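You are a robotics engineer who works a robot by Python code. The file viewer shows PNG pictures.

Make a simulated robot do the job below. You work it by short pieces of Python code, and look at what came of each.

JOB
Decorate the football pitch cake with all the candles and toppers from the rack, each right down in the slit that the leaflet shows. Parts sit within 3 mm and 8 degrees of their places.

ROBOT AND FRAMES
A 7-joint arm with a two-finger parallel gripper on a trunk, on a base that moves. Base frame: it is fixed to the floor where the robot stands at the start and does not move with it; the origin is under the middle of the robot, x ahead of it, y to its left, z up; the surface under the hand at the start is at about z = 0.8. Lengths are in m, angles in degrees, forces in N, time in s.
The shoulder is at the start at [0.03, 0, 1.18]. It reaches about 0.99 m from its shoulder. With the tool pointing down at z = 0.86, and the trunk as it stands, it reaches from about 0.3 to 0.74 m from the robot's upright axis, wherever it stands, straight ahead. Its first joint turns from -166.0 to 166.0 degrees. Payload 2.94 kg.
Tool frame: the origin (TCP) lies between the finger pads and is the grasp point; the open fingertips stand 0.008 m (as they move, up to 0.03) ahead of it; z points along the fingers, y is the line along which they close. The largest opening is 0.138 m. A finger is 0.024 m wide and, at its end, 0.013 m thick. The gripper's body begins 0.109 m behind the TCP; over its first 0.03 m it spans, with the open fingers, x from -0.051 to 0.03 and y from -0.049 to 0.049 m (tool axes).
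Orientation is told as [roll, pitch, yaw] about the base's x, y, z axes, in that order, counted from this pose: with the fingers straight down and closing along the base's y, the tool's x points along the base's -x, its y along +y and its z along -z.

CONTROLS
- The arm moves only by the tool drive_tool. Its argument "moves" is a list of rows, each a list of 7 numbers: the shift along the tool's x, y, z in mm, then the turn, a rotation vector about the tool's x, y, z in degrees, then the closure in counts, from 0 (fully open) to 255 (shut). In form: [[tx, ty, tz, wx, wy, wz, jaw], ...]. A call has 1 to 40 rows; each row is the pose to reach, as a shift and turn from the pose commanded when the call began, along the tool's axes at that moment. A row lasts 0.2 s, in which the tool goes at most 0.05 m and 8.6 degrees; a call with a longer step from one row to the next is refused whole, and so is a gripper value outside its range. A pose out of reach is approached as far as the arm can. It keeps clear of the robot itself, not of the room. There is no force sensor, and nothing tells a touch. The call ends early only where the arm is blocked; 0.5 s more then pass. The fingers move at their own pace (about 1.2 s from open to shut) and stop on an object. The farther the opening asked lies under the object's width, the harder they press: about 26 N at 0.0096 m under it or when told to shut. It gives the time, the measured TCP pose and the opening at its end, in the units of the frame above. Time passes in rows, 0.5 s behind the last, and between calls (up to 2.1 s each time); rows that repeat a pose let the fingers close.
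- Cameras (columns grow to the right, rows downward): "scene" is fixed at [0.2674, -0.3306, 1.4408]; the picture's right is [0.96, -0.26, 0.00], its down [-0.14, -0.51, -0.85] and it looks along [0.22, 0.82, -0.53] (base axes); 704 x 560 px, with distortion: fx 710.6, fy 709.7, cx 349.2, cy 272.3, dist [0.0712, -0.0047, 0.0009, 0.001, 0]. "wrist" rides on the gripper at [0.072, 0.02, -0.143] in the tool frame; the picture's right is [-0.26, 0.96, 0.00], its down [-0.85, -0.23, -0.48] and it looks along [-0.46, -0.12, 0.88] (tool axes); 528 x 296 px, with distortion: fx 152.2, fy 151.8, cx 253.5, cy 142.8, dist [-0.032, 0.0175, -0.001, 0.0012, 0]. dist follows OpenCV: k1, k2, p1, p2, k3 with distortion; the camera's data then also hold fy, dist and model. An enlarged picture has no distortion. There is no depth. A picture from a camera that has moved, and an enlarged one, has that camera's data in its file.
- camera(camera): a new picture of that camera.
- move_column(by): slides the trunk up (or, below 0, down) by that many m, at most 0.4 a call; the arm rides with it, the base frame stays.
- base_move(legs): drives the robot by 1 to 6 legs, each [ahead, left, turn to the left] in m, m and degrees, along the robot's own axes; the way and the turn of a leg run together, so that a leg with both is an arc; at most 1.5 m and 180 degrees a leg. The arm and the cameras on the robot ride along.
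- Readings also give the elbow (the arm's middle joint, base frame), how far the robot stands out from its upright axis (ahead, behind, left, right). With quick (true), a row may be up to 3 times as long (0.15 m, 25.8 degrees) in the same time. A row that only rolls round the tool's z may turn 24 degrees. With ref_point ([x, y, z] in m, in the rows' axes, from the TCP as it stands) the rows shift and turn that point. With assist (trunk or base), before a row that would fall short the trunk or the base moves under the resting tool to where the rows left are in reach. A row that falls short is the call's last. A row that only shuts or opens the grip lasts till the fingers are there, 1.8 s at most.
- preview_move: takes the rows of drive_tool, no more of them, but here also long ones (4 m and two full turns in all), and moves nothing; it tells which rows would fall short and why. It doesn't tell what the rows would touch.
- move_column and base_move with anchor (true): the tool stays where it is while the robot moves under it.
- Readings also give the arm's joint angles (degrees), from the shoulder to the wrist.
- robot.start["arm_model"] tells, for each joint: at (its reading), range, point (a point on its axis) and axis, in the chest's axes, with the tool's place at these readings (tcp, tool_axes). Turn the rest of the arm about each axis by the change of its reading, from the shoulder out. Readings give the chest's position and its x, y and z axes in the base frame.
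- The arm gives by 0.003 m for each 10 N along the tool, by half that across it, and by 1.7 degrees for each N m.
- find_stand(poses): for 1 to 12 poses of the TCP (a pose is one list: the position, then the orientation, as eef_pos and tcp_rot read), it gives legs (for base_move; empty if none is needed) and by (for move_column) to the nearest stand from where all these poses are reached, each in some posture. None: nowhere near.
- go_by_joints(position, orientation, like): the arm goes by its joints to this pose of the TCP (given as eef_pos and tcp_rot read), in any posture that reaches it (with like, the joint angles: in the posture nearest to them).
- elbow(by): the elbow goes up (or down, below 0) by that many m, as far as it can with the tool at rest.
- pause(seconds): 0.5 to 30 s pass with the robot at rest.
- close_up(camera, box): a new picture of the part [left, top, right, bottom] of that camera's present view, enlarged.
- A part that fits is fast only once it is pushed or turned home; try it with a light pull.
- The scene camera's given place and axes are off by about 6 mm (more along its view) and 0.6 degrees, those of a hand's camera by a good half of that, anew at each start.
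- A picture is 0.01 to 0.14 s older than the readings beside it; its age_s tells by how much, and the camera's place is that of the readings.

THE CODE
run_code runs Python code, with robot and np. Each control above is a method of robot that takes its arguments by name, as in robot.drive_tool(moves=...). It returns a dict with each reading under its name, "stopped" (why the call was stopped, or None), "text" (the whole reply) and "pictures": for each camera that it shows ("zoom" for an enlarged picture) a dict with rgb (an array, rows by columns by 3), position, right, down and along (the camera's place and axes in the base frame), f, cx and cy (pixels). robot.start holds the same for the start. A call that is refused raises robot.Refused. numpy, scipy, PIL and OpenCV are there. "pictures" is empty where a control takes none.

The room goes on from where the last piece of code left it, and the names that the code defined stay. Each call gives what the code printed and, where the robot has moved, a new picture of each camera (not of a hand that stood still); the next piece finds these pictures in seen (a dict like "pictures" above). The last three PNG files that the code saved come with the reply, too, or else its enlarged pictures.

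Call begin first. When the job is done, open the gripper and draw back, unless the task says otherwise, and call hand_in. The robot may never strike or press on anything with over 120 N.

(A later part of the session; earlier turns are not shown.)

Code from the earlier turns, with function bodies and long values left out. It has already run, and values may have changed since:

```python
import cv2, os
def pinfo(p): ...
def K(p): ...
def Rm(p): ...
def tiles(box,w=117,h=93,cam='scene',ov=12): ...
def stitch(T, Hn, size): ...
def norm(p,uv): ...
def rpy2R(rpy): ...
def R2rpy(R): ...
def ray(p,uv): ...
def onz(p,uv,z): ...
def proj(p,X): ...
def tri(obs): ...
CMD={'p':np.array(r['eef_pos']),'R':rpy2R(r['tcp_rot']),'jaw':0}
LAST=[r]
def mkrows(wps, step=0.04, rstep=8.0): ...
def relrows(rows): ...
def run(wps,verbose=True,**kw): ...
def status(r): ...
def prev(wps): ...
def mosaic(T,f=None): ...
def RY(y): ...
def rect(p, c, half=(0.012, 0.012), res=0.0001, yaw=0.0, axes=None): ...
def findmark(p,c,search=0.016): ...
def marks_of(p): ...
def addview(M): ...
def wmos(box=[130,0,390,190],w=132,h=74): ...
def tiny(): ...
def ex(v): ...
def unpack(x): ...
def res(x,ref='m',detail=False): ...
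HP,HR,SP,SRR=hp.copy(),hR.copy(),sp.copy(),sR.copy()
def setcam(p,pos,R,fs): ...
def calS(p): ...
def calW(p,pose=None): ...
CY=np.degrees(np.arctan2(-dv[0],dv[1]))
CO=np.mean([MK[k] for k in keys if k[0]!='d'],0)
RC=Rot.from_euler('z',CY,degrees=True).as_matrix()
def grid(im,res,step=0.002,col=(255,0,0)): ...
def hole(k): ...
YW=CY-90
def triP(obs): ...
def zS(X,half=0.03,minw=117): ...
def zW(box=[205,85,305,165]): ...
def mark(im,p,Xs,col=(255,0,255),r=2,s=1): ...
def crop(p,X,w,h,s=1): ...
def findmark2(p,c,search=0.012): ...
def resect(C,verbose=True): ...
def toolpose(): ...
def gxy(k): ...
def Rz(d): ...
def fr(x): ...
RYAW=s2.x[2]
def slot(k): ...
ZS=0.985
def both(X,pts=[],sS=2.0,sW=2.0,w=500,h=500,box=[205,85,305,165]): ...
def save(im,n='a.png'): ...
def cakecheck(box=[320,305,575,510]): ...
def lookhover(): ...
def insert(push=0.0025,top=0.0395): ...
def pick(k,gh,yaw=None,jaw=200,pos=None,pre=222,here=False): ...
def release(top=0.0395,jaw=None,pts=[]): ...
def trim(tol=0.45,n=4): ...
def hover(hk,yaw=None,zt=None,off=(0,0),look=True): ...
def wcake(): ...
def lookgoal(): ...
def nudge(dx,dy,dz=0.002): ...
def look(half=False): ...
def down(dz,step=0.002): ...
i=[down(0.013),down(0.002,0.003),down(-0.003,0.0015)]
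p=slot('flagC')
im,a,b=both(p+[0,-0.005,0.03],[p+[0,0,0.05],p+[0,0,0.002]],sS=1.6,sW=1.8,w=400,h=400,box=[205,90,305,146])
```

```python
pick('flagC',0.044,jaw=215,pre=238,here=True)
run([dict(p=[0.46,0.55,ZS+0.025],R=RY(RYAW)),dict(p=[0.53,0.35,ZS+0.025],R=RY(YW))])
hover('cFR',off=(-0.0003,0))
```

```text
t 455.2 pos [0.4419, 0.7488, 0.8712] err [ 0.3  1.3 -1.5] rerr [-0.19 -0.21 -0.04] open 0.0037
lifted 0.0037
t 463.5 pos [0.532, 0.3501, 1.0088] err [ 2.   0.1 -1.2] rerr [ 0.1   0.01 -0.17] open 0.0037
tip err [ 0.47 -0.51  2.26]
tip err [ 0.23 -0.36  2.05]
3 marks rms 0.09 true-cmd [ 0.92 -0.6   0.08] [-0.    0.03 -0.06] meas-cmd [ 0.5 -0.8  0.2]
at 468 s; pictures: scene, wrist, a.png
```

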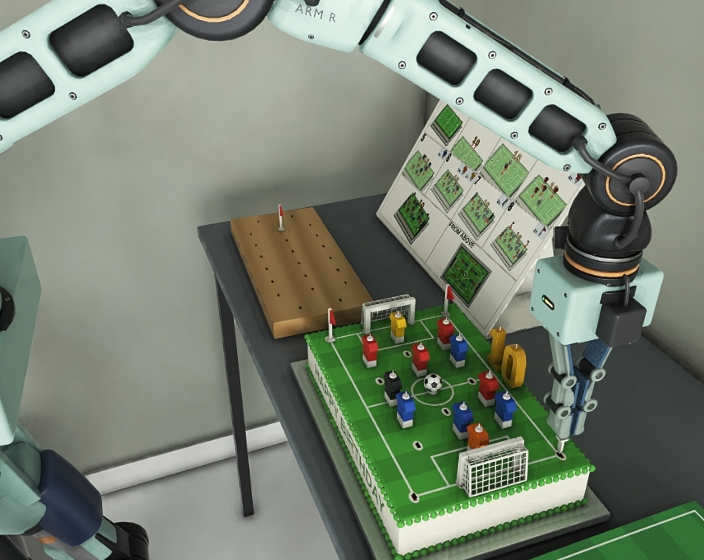

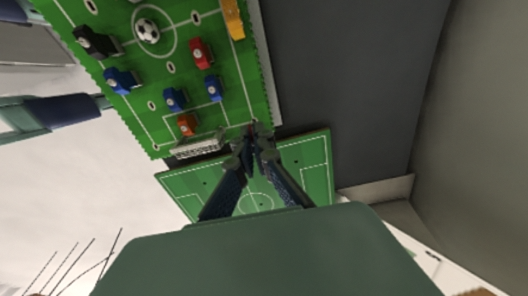

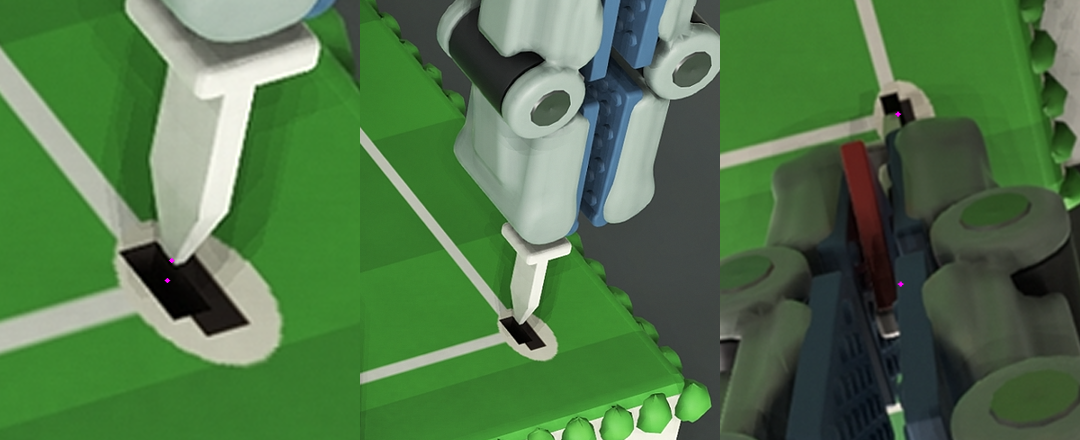

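```python
save(np.hstack([down(0.017),down(0.012)]))
```

```text
t 468.7 pos [0.6288, 0.1384, 0.9329] err [ 2.7 -0.6  0.2] rerr [-0.01  0.1   0.03] open 0.0037
t 469.6 pos [0.6272, 0.1386, 0.9277] err [ 1.1 -0.4 -0. ] rerr [-0.01  0.1   0.03] open 0.0037
at 470 s; pictures: scene, wrist, a.png
```

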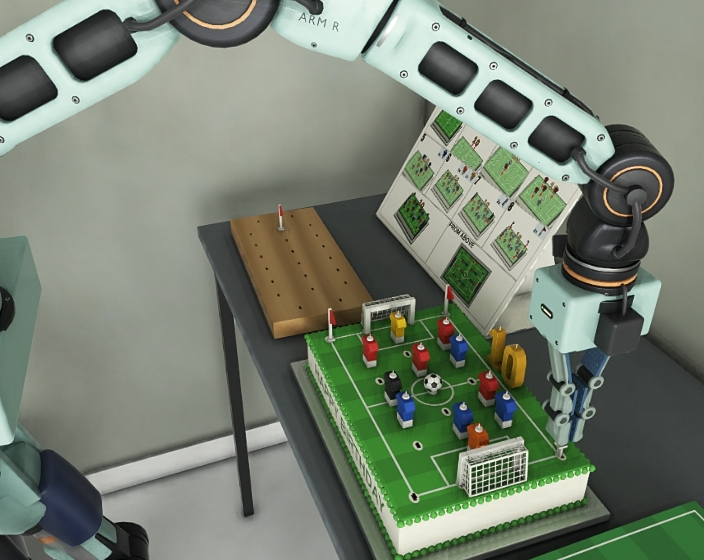

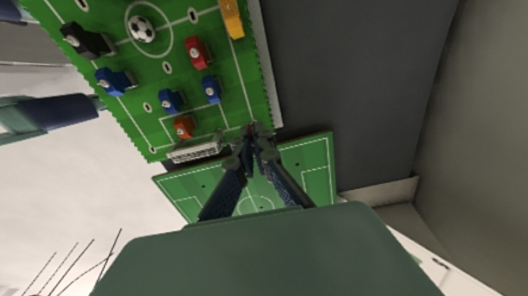

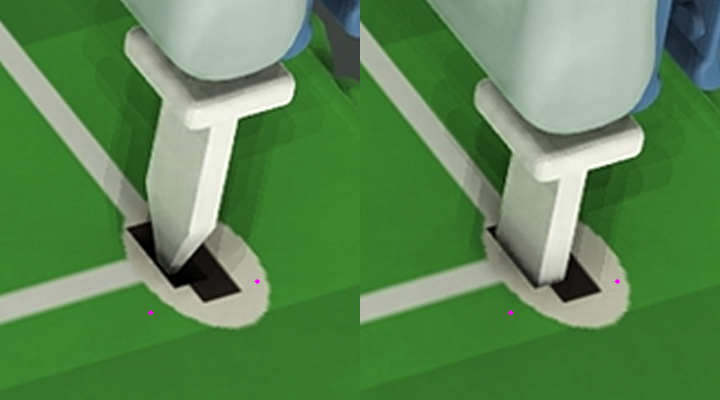

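```python
i=[down(0.002,0.003),down(-0.003,0.0015)]
im=release(top=0.05,jaw=225)
save(np.hstack([i[1],im[20:420]]),'b.png')
p=slot('flagD')
run([dict(jaw=215),dict(p=[0.50,0.36,ZS+0.025]),dict(p=[0.44,0.58,ZS+0.02],R=RY(RYAW)),dict(p=[p[0],p[1],ZS],R=RY(RYAW+90))])
pick('flagD',0.044,jaw=215,pre=238,here=True)
run([dict(p=[0.46,0.55,ZS+0.025],R=RY(RYAW)),dict(p=[0.48,0.33,ZS+0.025],R=RY(YW))])
hover('cNR',off=(-0.0003,0))
```

```text
t 470.7 pos [0.6263, 0.1392, 0.9173] err [ 0.2  0.2 -0.4] rerr [-0.01  0.1   0.03] open 0.0037
t 472.4 pos [0.6267, 0.1387, 0.9124] err [ 0.6 -0.3 -0.3] rerr [-0.21  0.08  0.13] open 0.0037
t 483.7 pos [0.4397, 0.7885, 0.9847] err [ 0.8  0.1 -0.3] rerr [0.3  0.02 0.06] open 0.0219
t 487.4 pos [0.44, 0.7877, 0.8735] err [ 1.1 -0.7  0.8] rerr [0.3  0.02 0.06] open 0.0041
lifted 0.0041
t 495.6 pos [0.4802, 0.3302, 1.01] err [0.2 0.2 0. ] rerr [ 0.12 -0.19  0.23] open 0.0041
tip err [0.13 0.2  2.37]
2 marks rms 0.05 true-cmd [0.51 0.27 0.35] [-0.04  0.08 -0.12] meas-cmd [0.7 0.3 0. ]
at 499 s; pictures: scene, wrist, b.png, a.png
```

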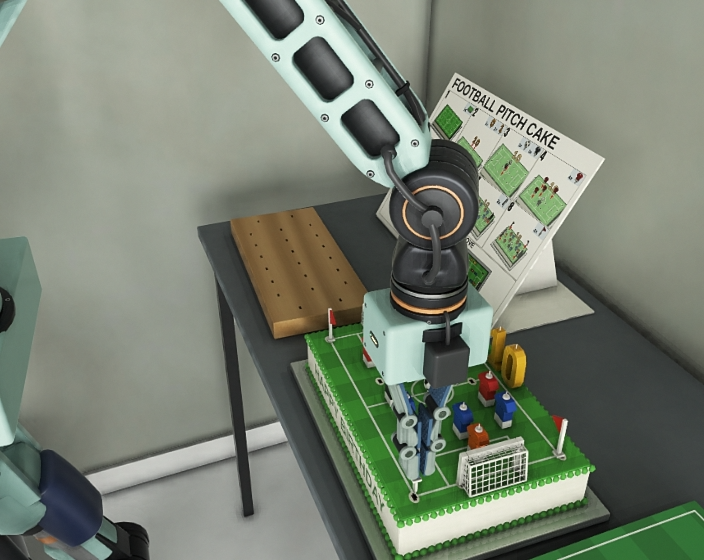

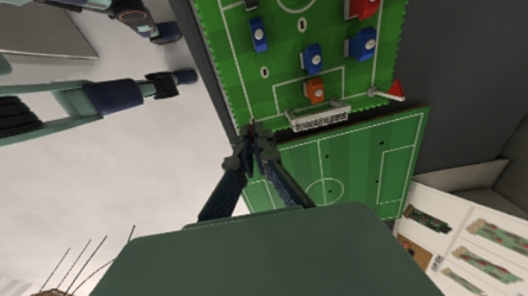

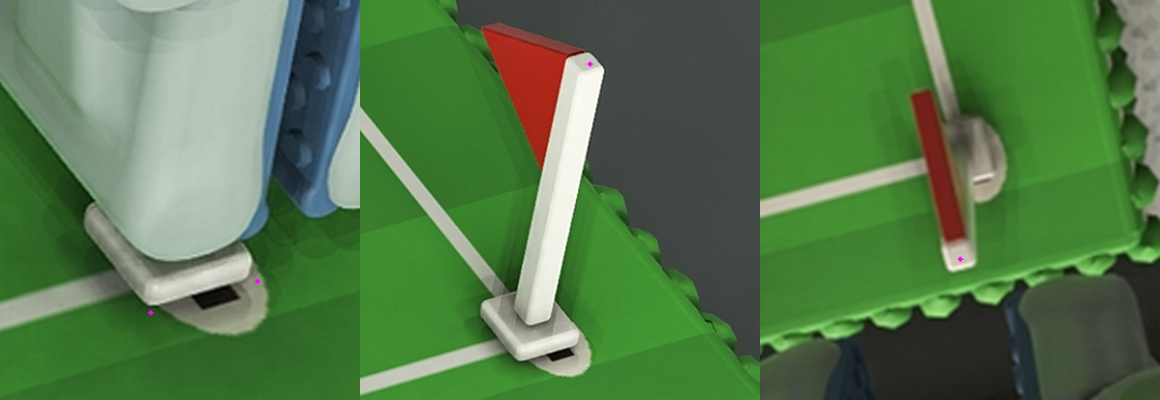

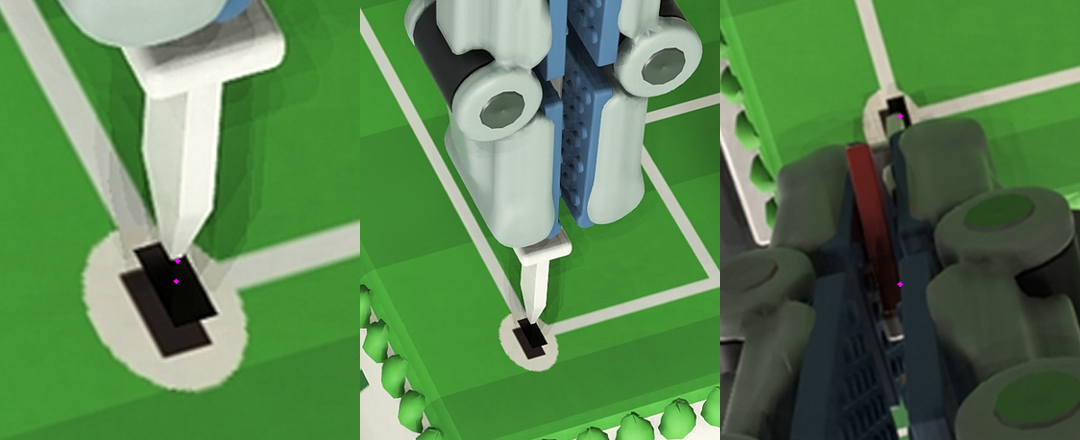

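```python
i=[down(0.013),down(0.002,0.003),down(-0.003,0.0015)]
im=release(top=0.05,jaw=225)
save(np.hstack([i[0],i[2],im[20:420]]),'b.png')
```

```text
t 500.8 pos [0.4605, 0.1256, 0.9291] err [1.7 0.6 0.2] rerr [-0.12  0.19  0.03] open 0.0041
t 501.9 pos [0.4602, 0.1243, 0.9186] err [ 1.4 -0.7  0.7] rerr [-0.12  0.19  0.03] open 0.0041
t 503.0 pos [0.4596, 0.1262, 0.9138] err [0.8 1.2 0.9] rerr [-0.12  0.19  0.03] open 0.0041
at 506 s; pictures: scene, wrist, b.png
```

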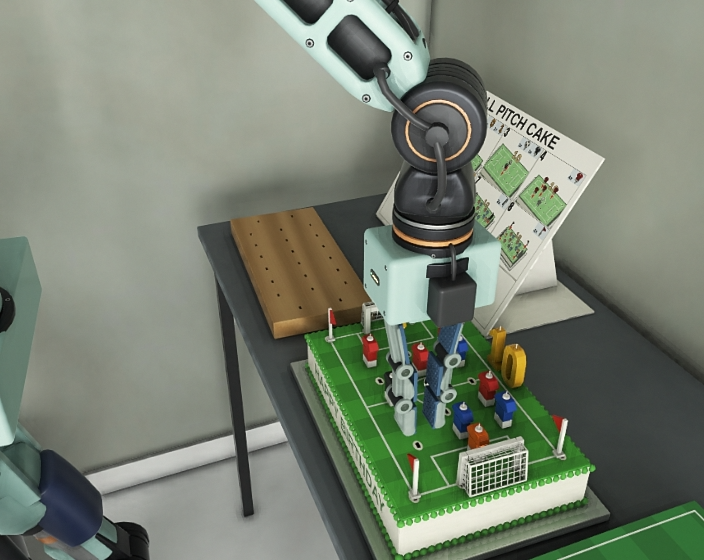

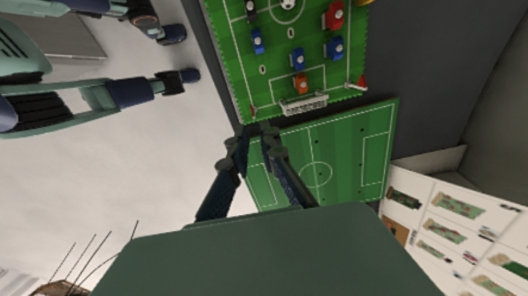

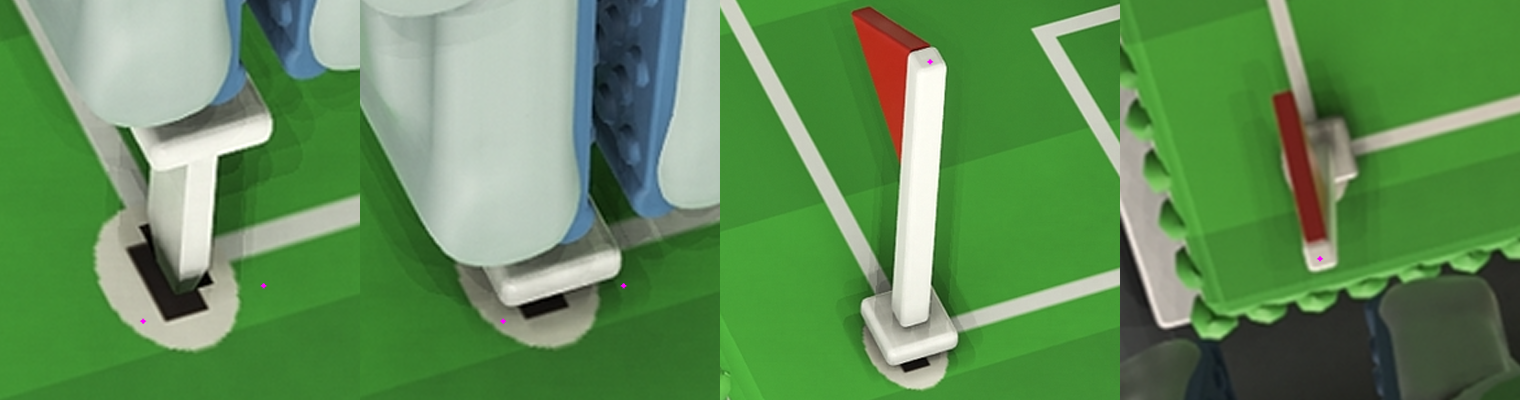

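```python
run([dict(p=[CMD['p'][0],CMD['p'][1],1.05],step=0.02),dict(p=[0.53,0.19,1.06],jaw=0,hold=2)])
TOPV=calW(mosaic(tiles([175,10,335,160],w=88,h=49,cam='wrist',ov=8),f=900)); pose=resect(TOPV)
if pose: TOPV=setcam(TOPV,pose[0]+pose[1]@HP,pose[1]@HR,1.0)
run([dict(p=[0.42,0.42,1.12]),dict(p=[0.38,0.50,1.16],R=RY(0),hold=2)])
FS_=calS(mosaic(tiles([300,275,605,530]),f=3000))
tops={'d1':.06,'d0':.06,'m0':.0137,'cNL':.05,'cFL':.05,'cNR':.05,'cFR':.05}
for k in ['n0','f2','n2','m1','f-1','f1','f-2','m-2','n-1','m3','m-3']: tops[k]=.0395
pts=[hole(k)+[0,0,z] for k,z in tops.items()]+[hole(g)+RC@[sx*.032,0,.04] for g in('gL','gR') for sx in(-1,1)]
save(mark(FS_['rgb'].copy(),FS_,pts,r=2),'a.png')
save(rect(TOPV,CO+[0,0,0.02],half=(0.18,0.13),res=0.0003,yaw=CY)[0],'b.png')
o=cakecheck()
```

```text
t 508.2 pos [0.5317, 0.1898, 1.0582] err [ 1.7 -0.2 -1.8] rerr [ 0.09  0.11 -0.07] open 0.1377
5 marks rms 0.17 true-cmd [ 1.2   0.49 -0.26] [ 0.21  0.03 -0.23] meas-cmd [ 1.7 -0.2 -1.8]
t 512.3 pos [0.3807, 0.5001, 1.1606] err [0.7 0.1 0.6] rerr [-0.1 -0.1  0.1] open 0.1377
cake shift (as seen in plane) 5 mean [-0.1   0.33] max [0.14 0.42]
at 512 s; pictures: scene, wrist, a.png, b.png
```

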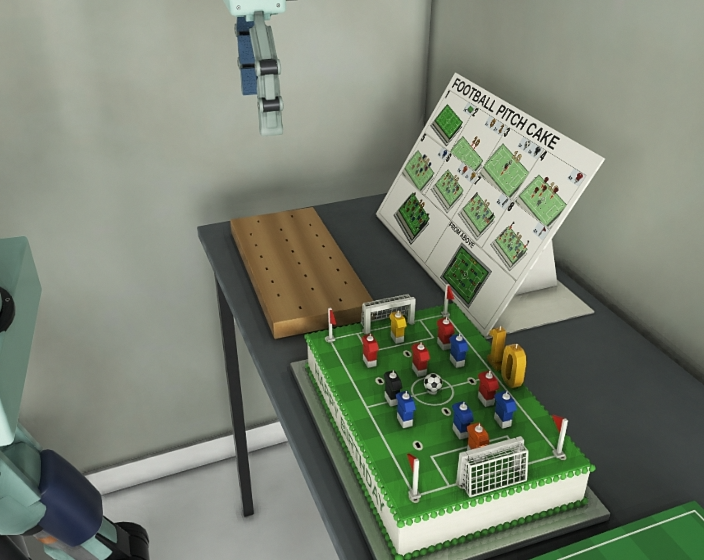

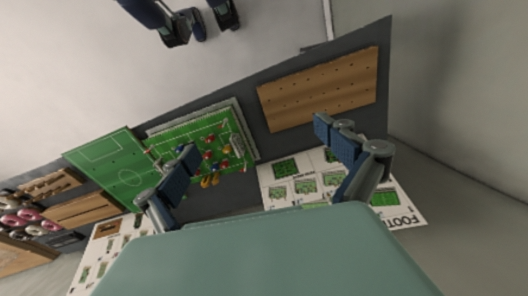

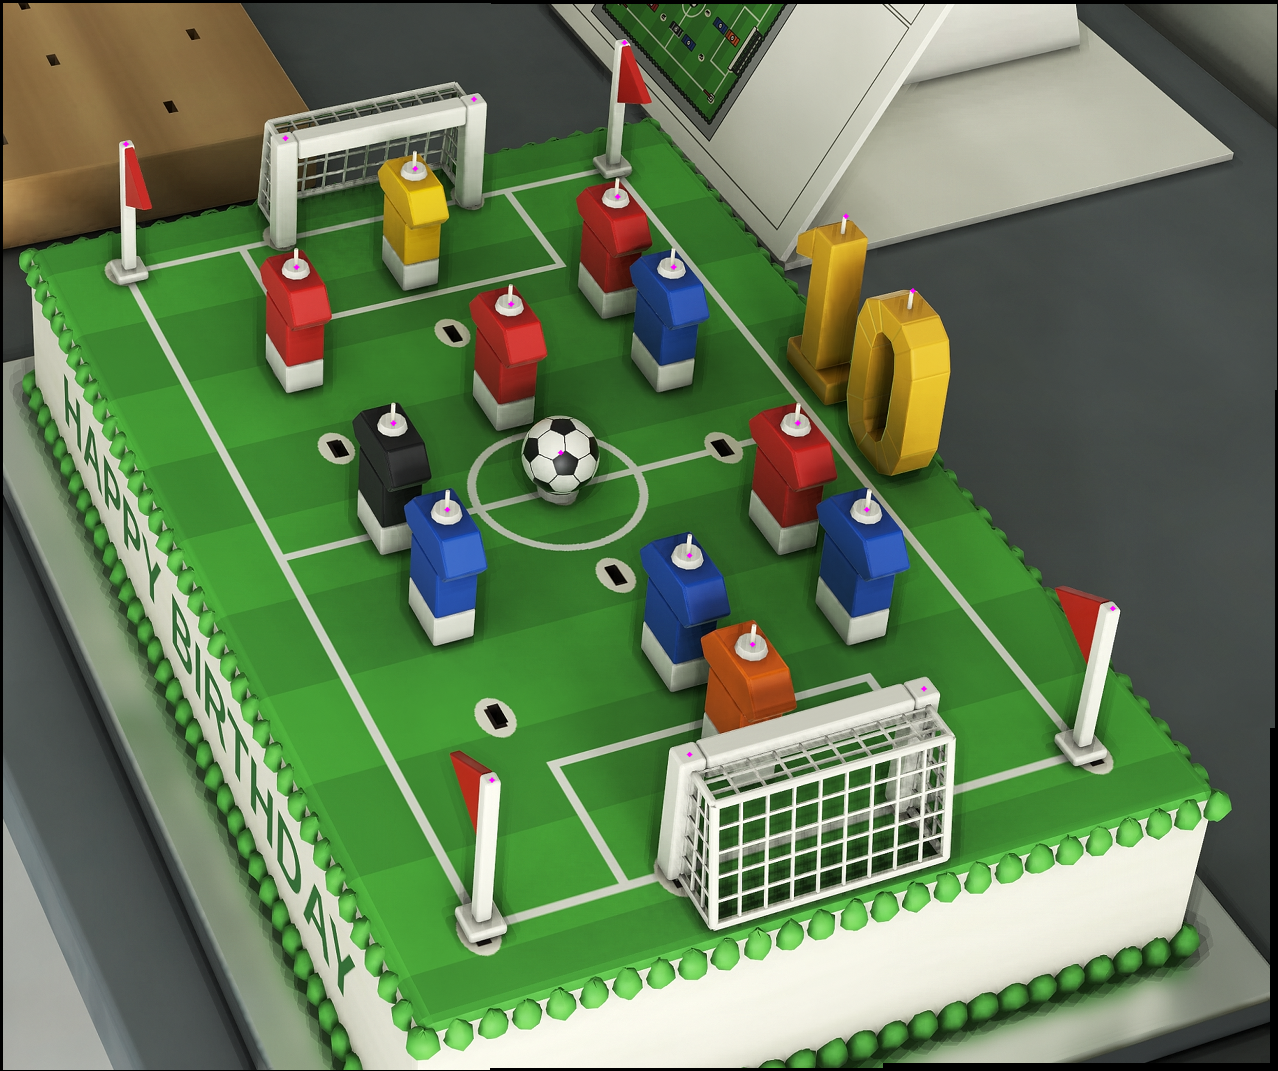

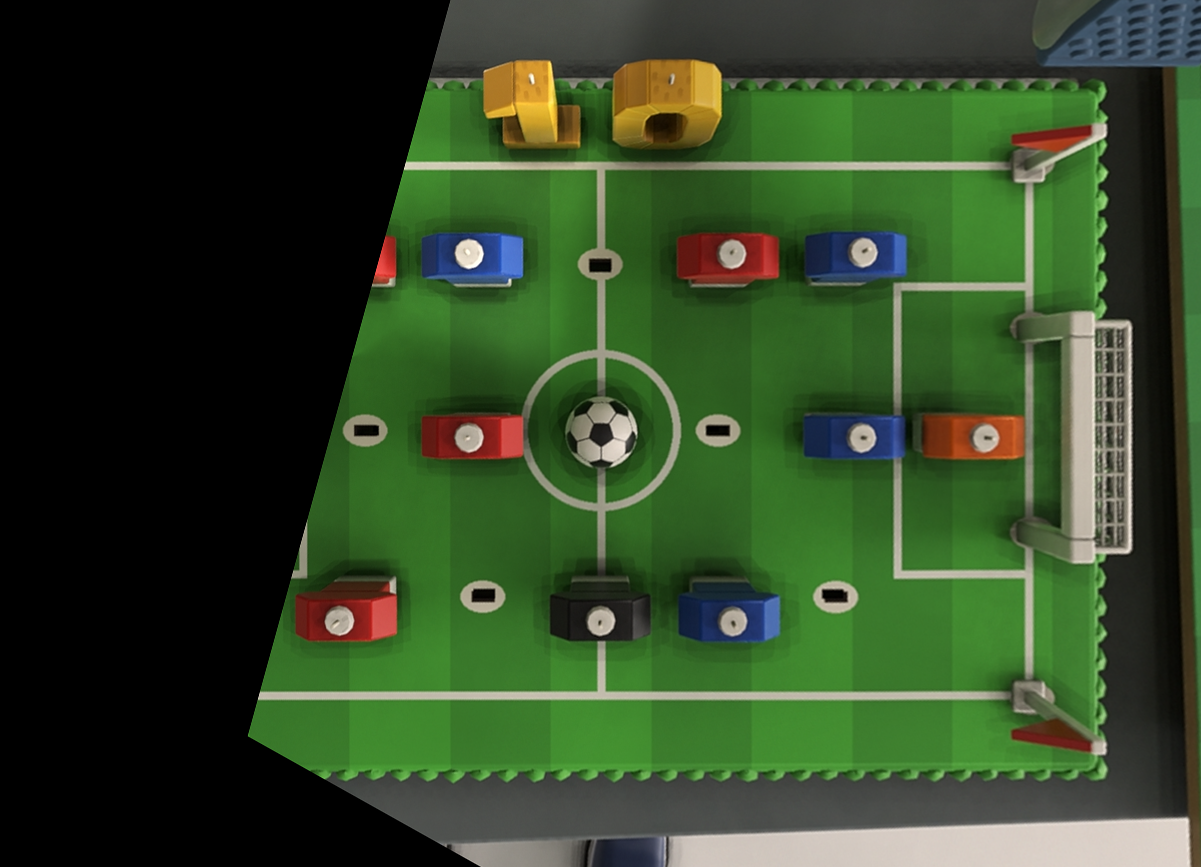

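```python
_,A,H=rect(TOPV,CO+[0,0,0.02],half=(0.18,0.13),res=0.0003,yaw=CY)
def tv(u,v):
    q=H@[u,v,1]; return q[:2]/q[2]
for n,a,b in [('red n2',(396,577),(323,383)),('red f-1',(748,287),(783,554)),('blue f1',(511,287),(661,390)),('blue f-2',(866,287),(852,644)),('one',(580,148),(826,403))]:
    X,e=triP([(TOPV,tv(*a)),(FS_,b)]); print(n,(1000*RC.T@(X-CO)).round(1),e)
print(LAST[0]['opening'],LAST[0]['eef_pos'])
```

```text
red n2 [-46.5  64.7   1.3] [0.07, 0.07]
red f-1 [ 45.9 -47.1   2. ] [0.46, 0.46]
blue f1 [46.1 27.9  1.6] [0.66, 0.66]
blue f-2 [ 45.9 -84.5   2.5] [0.58, 0.58]
one [89.8  6.2  1.3] [0.18, 0.18]
0.1377 [0.3807, 0.5001, 1.1606]
at 512 s; pictures: none, as the robot has not moved
```

```python
wp=[dict(p=[0.38,0.26,1.08],R=rpy2R([0,-15,CY])),dict(p=[0.385,0.25,0.99],R=rpy2R([0,-40,CY])),dict(p=[0.385,0.25,0.925],step=0.02,hold=2)]
print(rpy2R([0,-40,CY])[:,2]); print(prev(wp))
```

```text
[ 0.6407  0.0523 -0.766 ]
would fall short: row 2, 3, 4, 5, 6, 7, 8 (row 2: joint 4 at its end (1 is at the shoulder); short by 0.048 m and 13.0 degrees; the last pose is in reach with the trunk moved by -0.25 m; with assist the robot looks for a place from which the rows are in reach)
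at 512 s; pictures: scene, wrist
```

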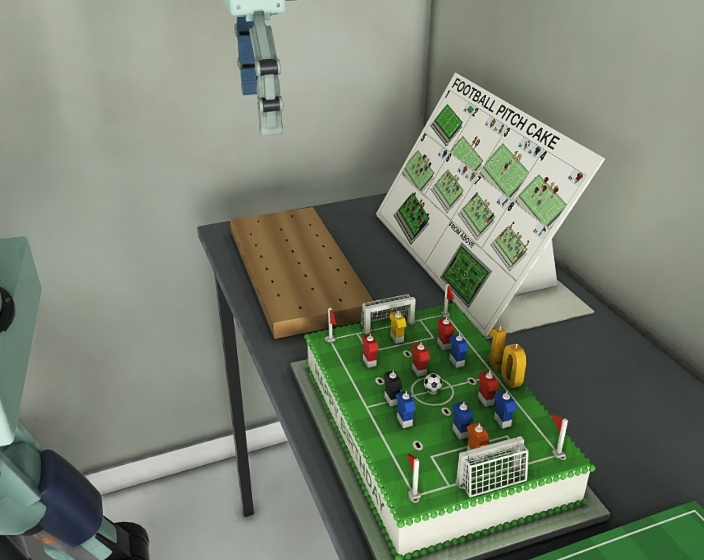

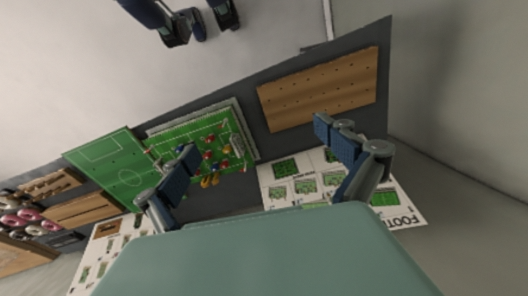

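```python
ims=[]
ex_,ey_=RC[:,0],RC[:,1]
for k,hw in [('n2',9),('n-1',9),('m3',9),('f1',9),('f-1',9),('f-2',9),('cNR',4.5),('cFR',4.5),('cNL',4.5),('cFL',4.5)]:
    c=hole(k)-ey_*hw/1000; z=zS(c)
    im=rect(z,c+[0,0,0.004],half=(0.009,0.008),res=0.00007,axes=(ex_,[0,0,-1.]))[0]
    for mm,col in((0,(255,0,255)),(3,(0,255,255))):
        y=int(round(im.shape[0]//2+(4-mm)/0.07)); 
        for x in range(0,im.shape[1],12): cv2.line(im,(x,y),(x+3,y),col,1)
    cv2.putText(im,k,(5,20),0,0.7,(255,255,0),2); ims.append(im)
save(np.vstack([np.hstack(ims[:5]),np.hstack(ims[5:])]))
```

```text
at 512 s; pictures: a.png
```

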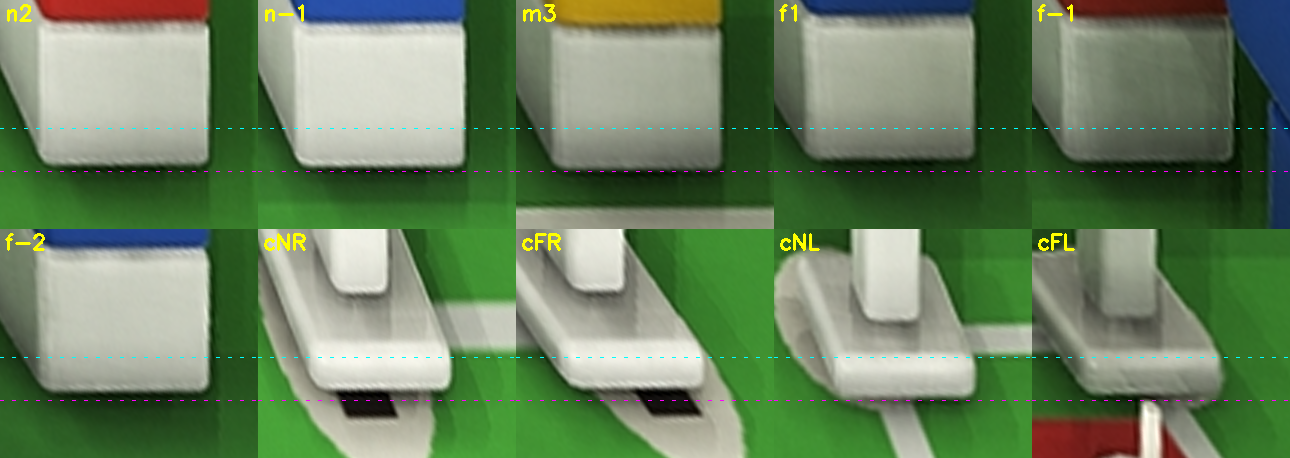

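Request:
hand_in()

```text
Handed in.
```

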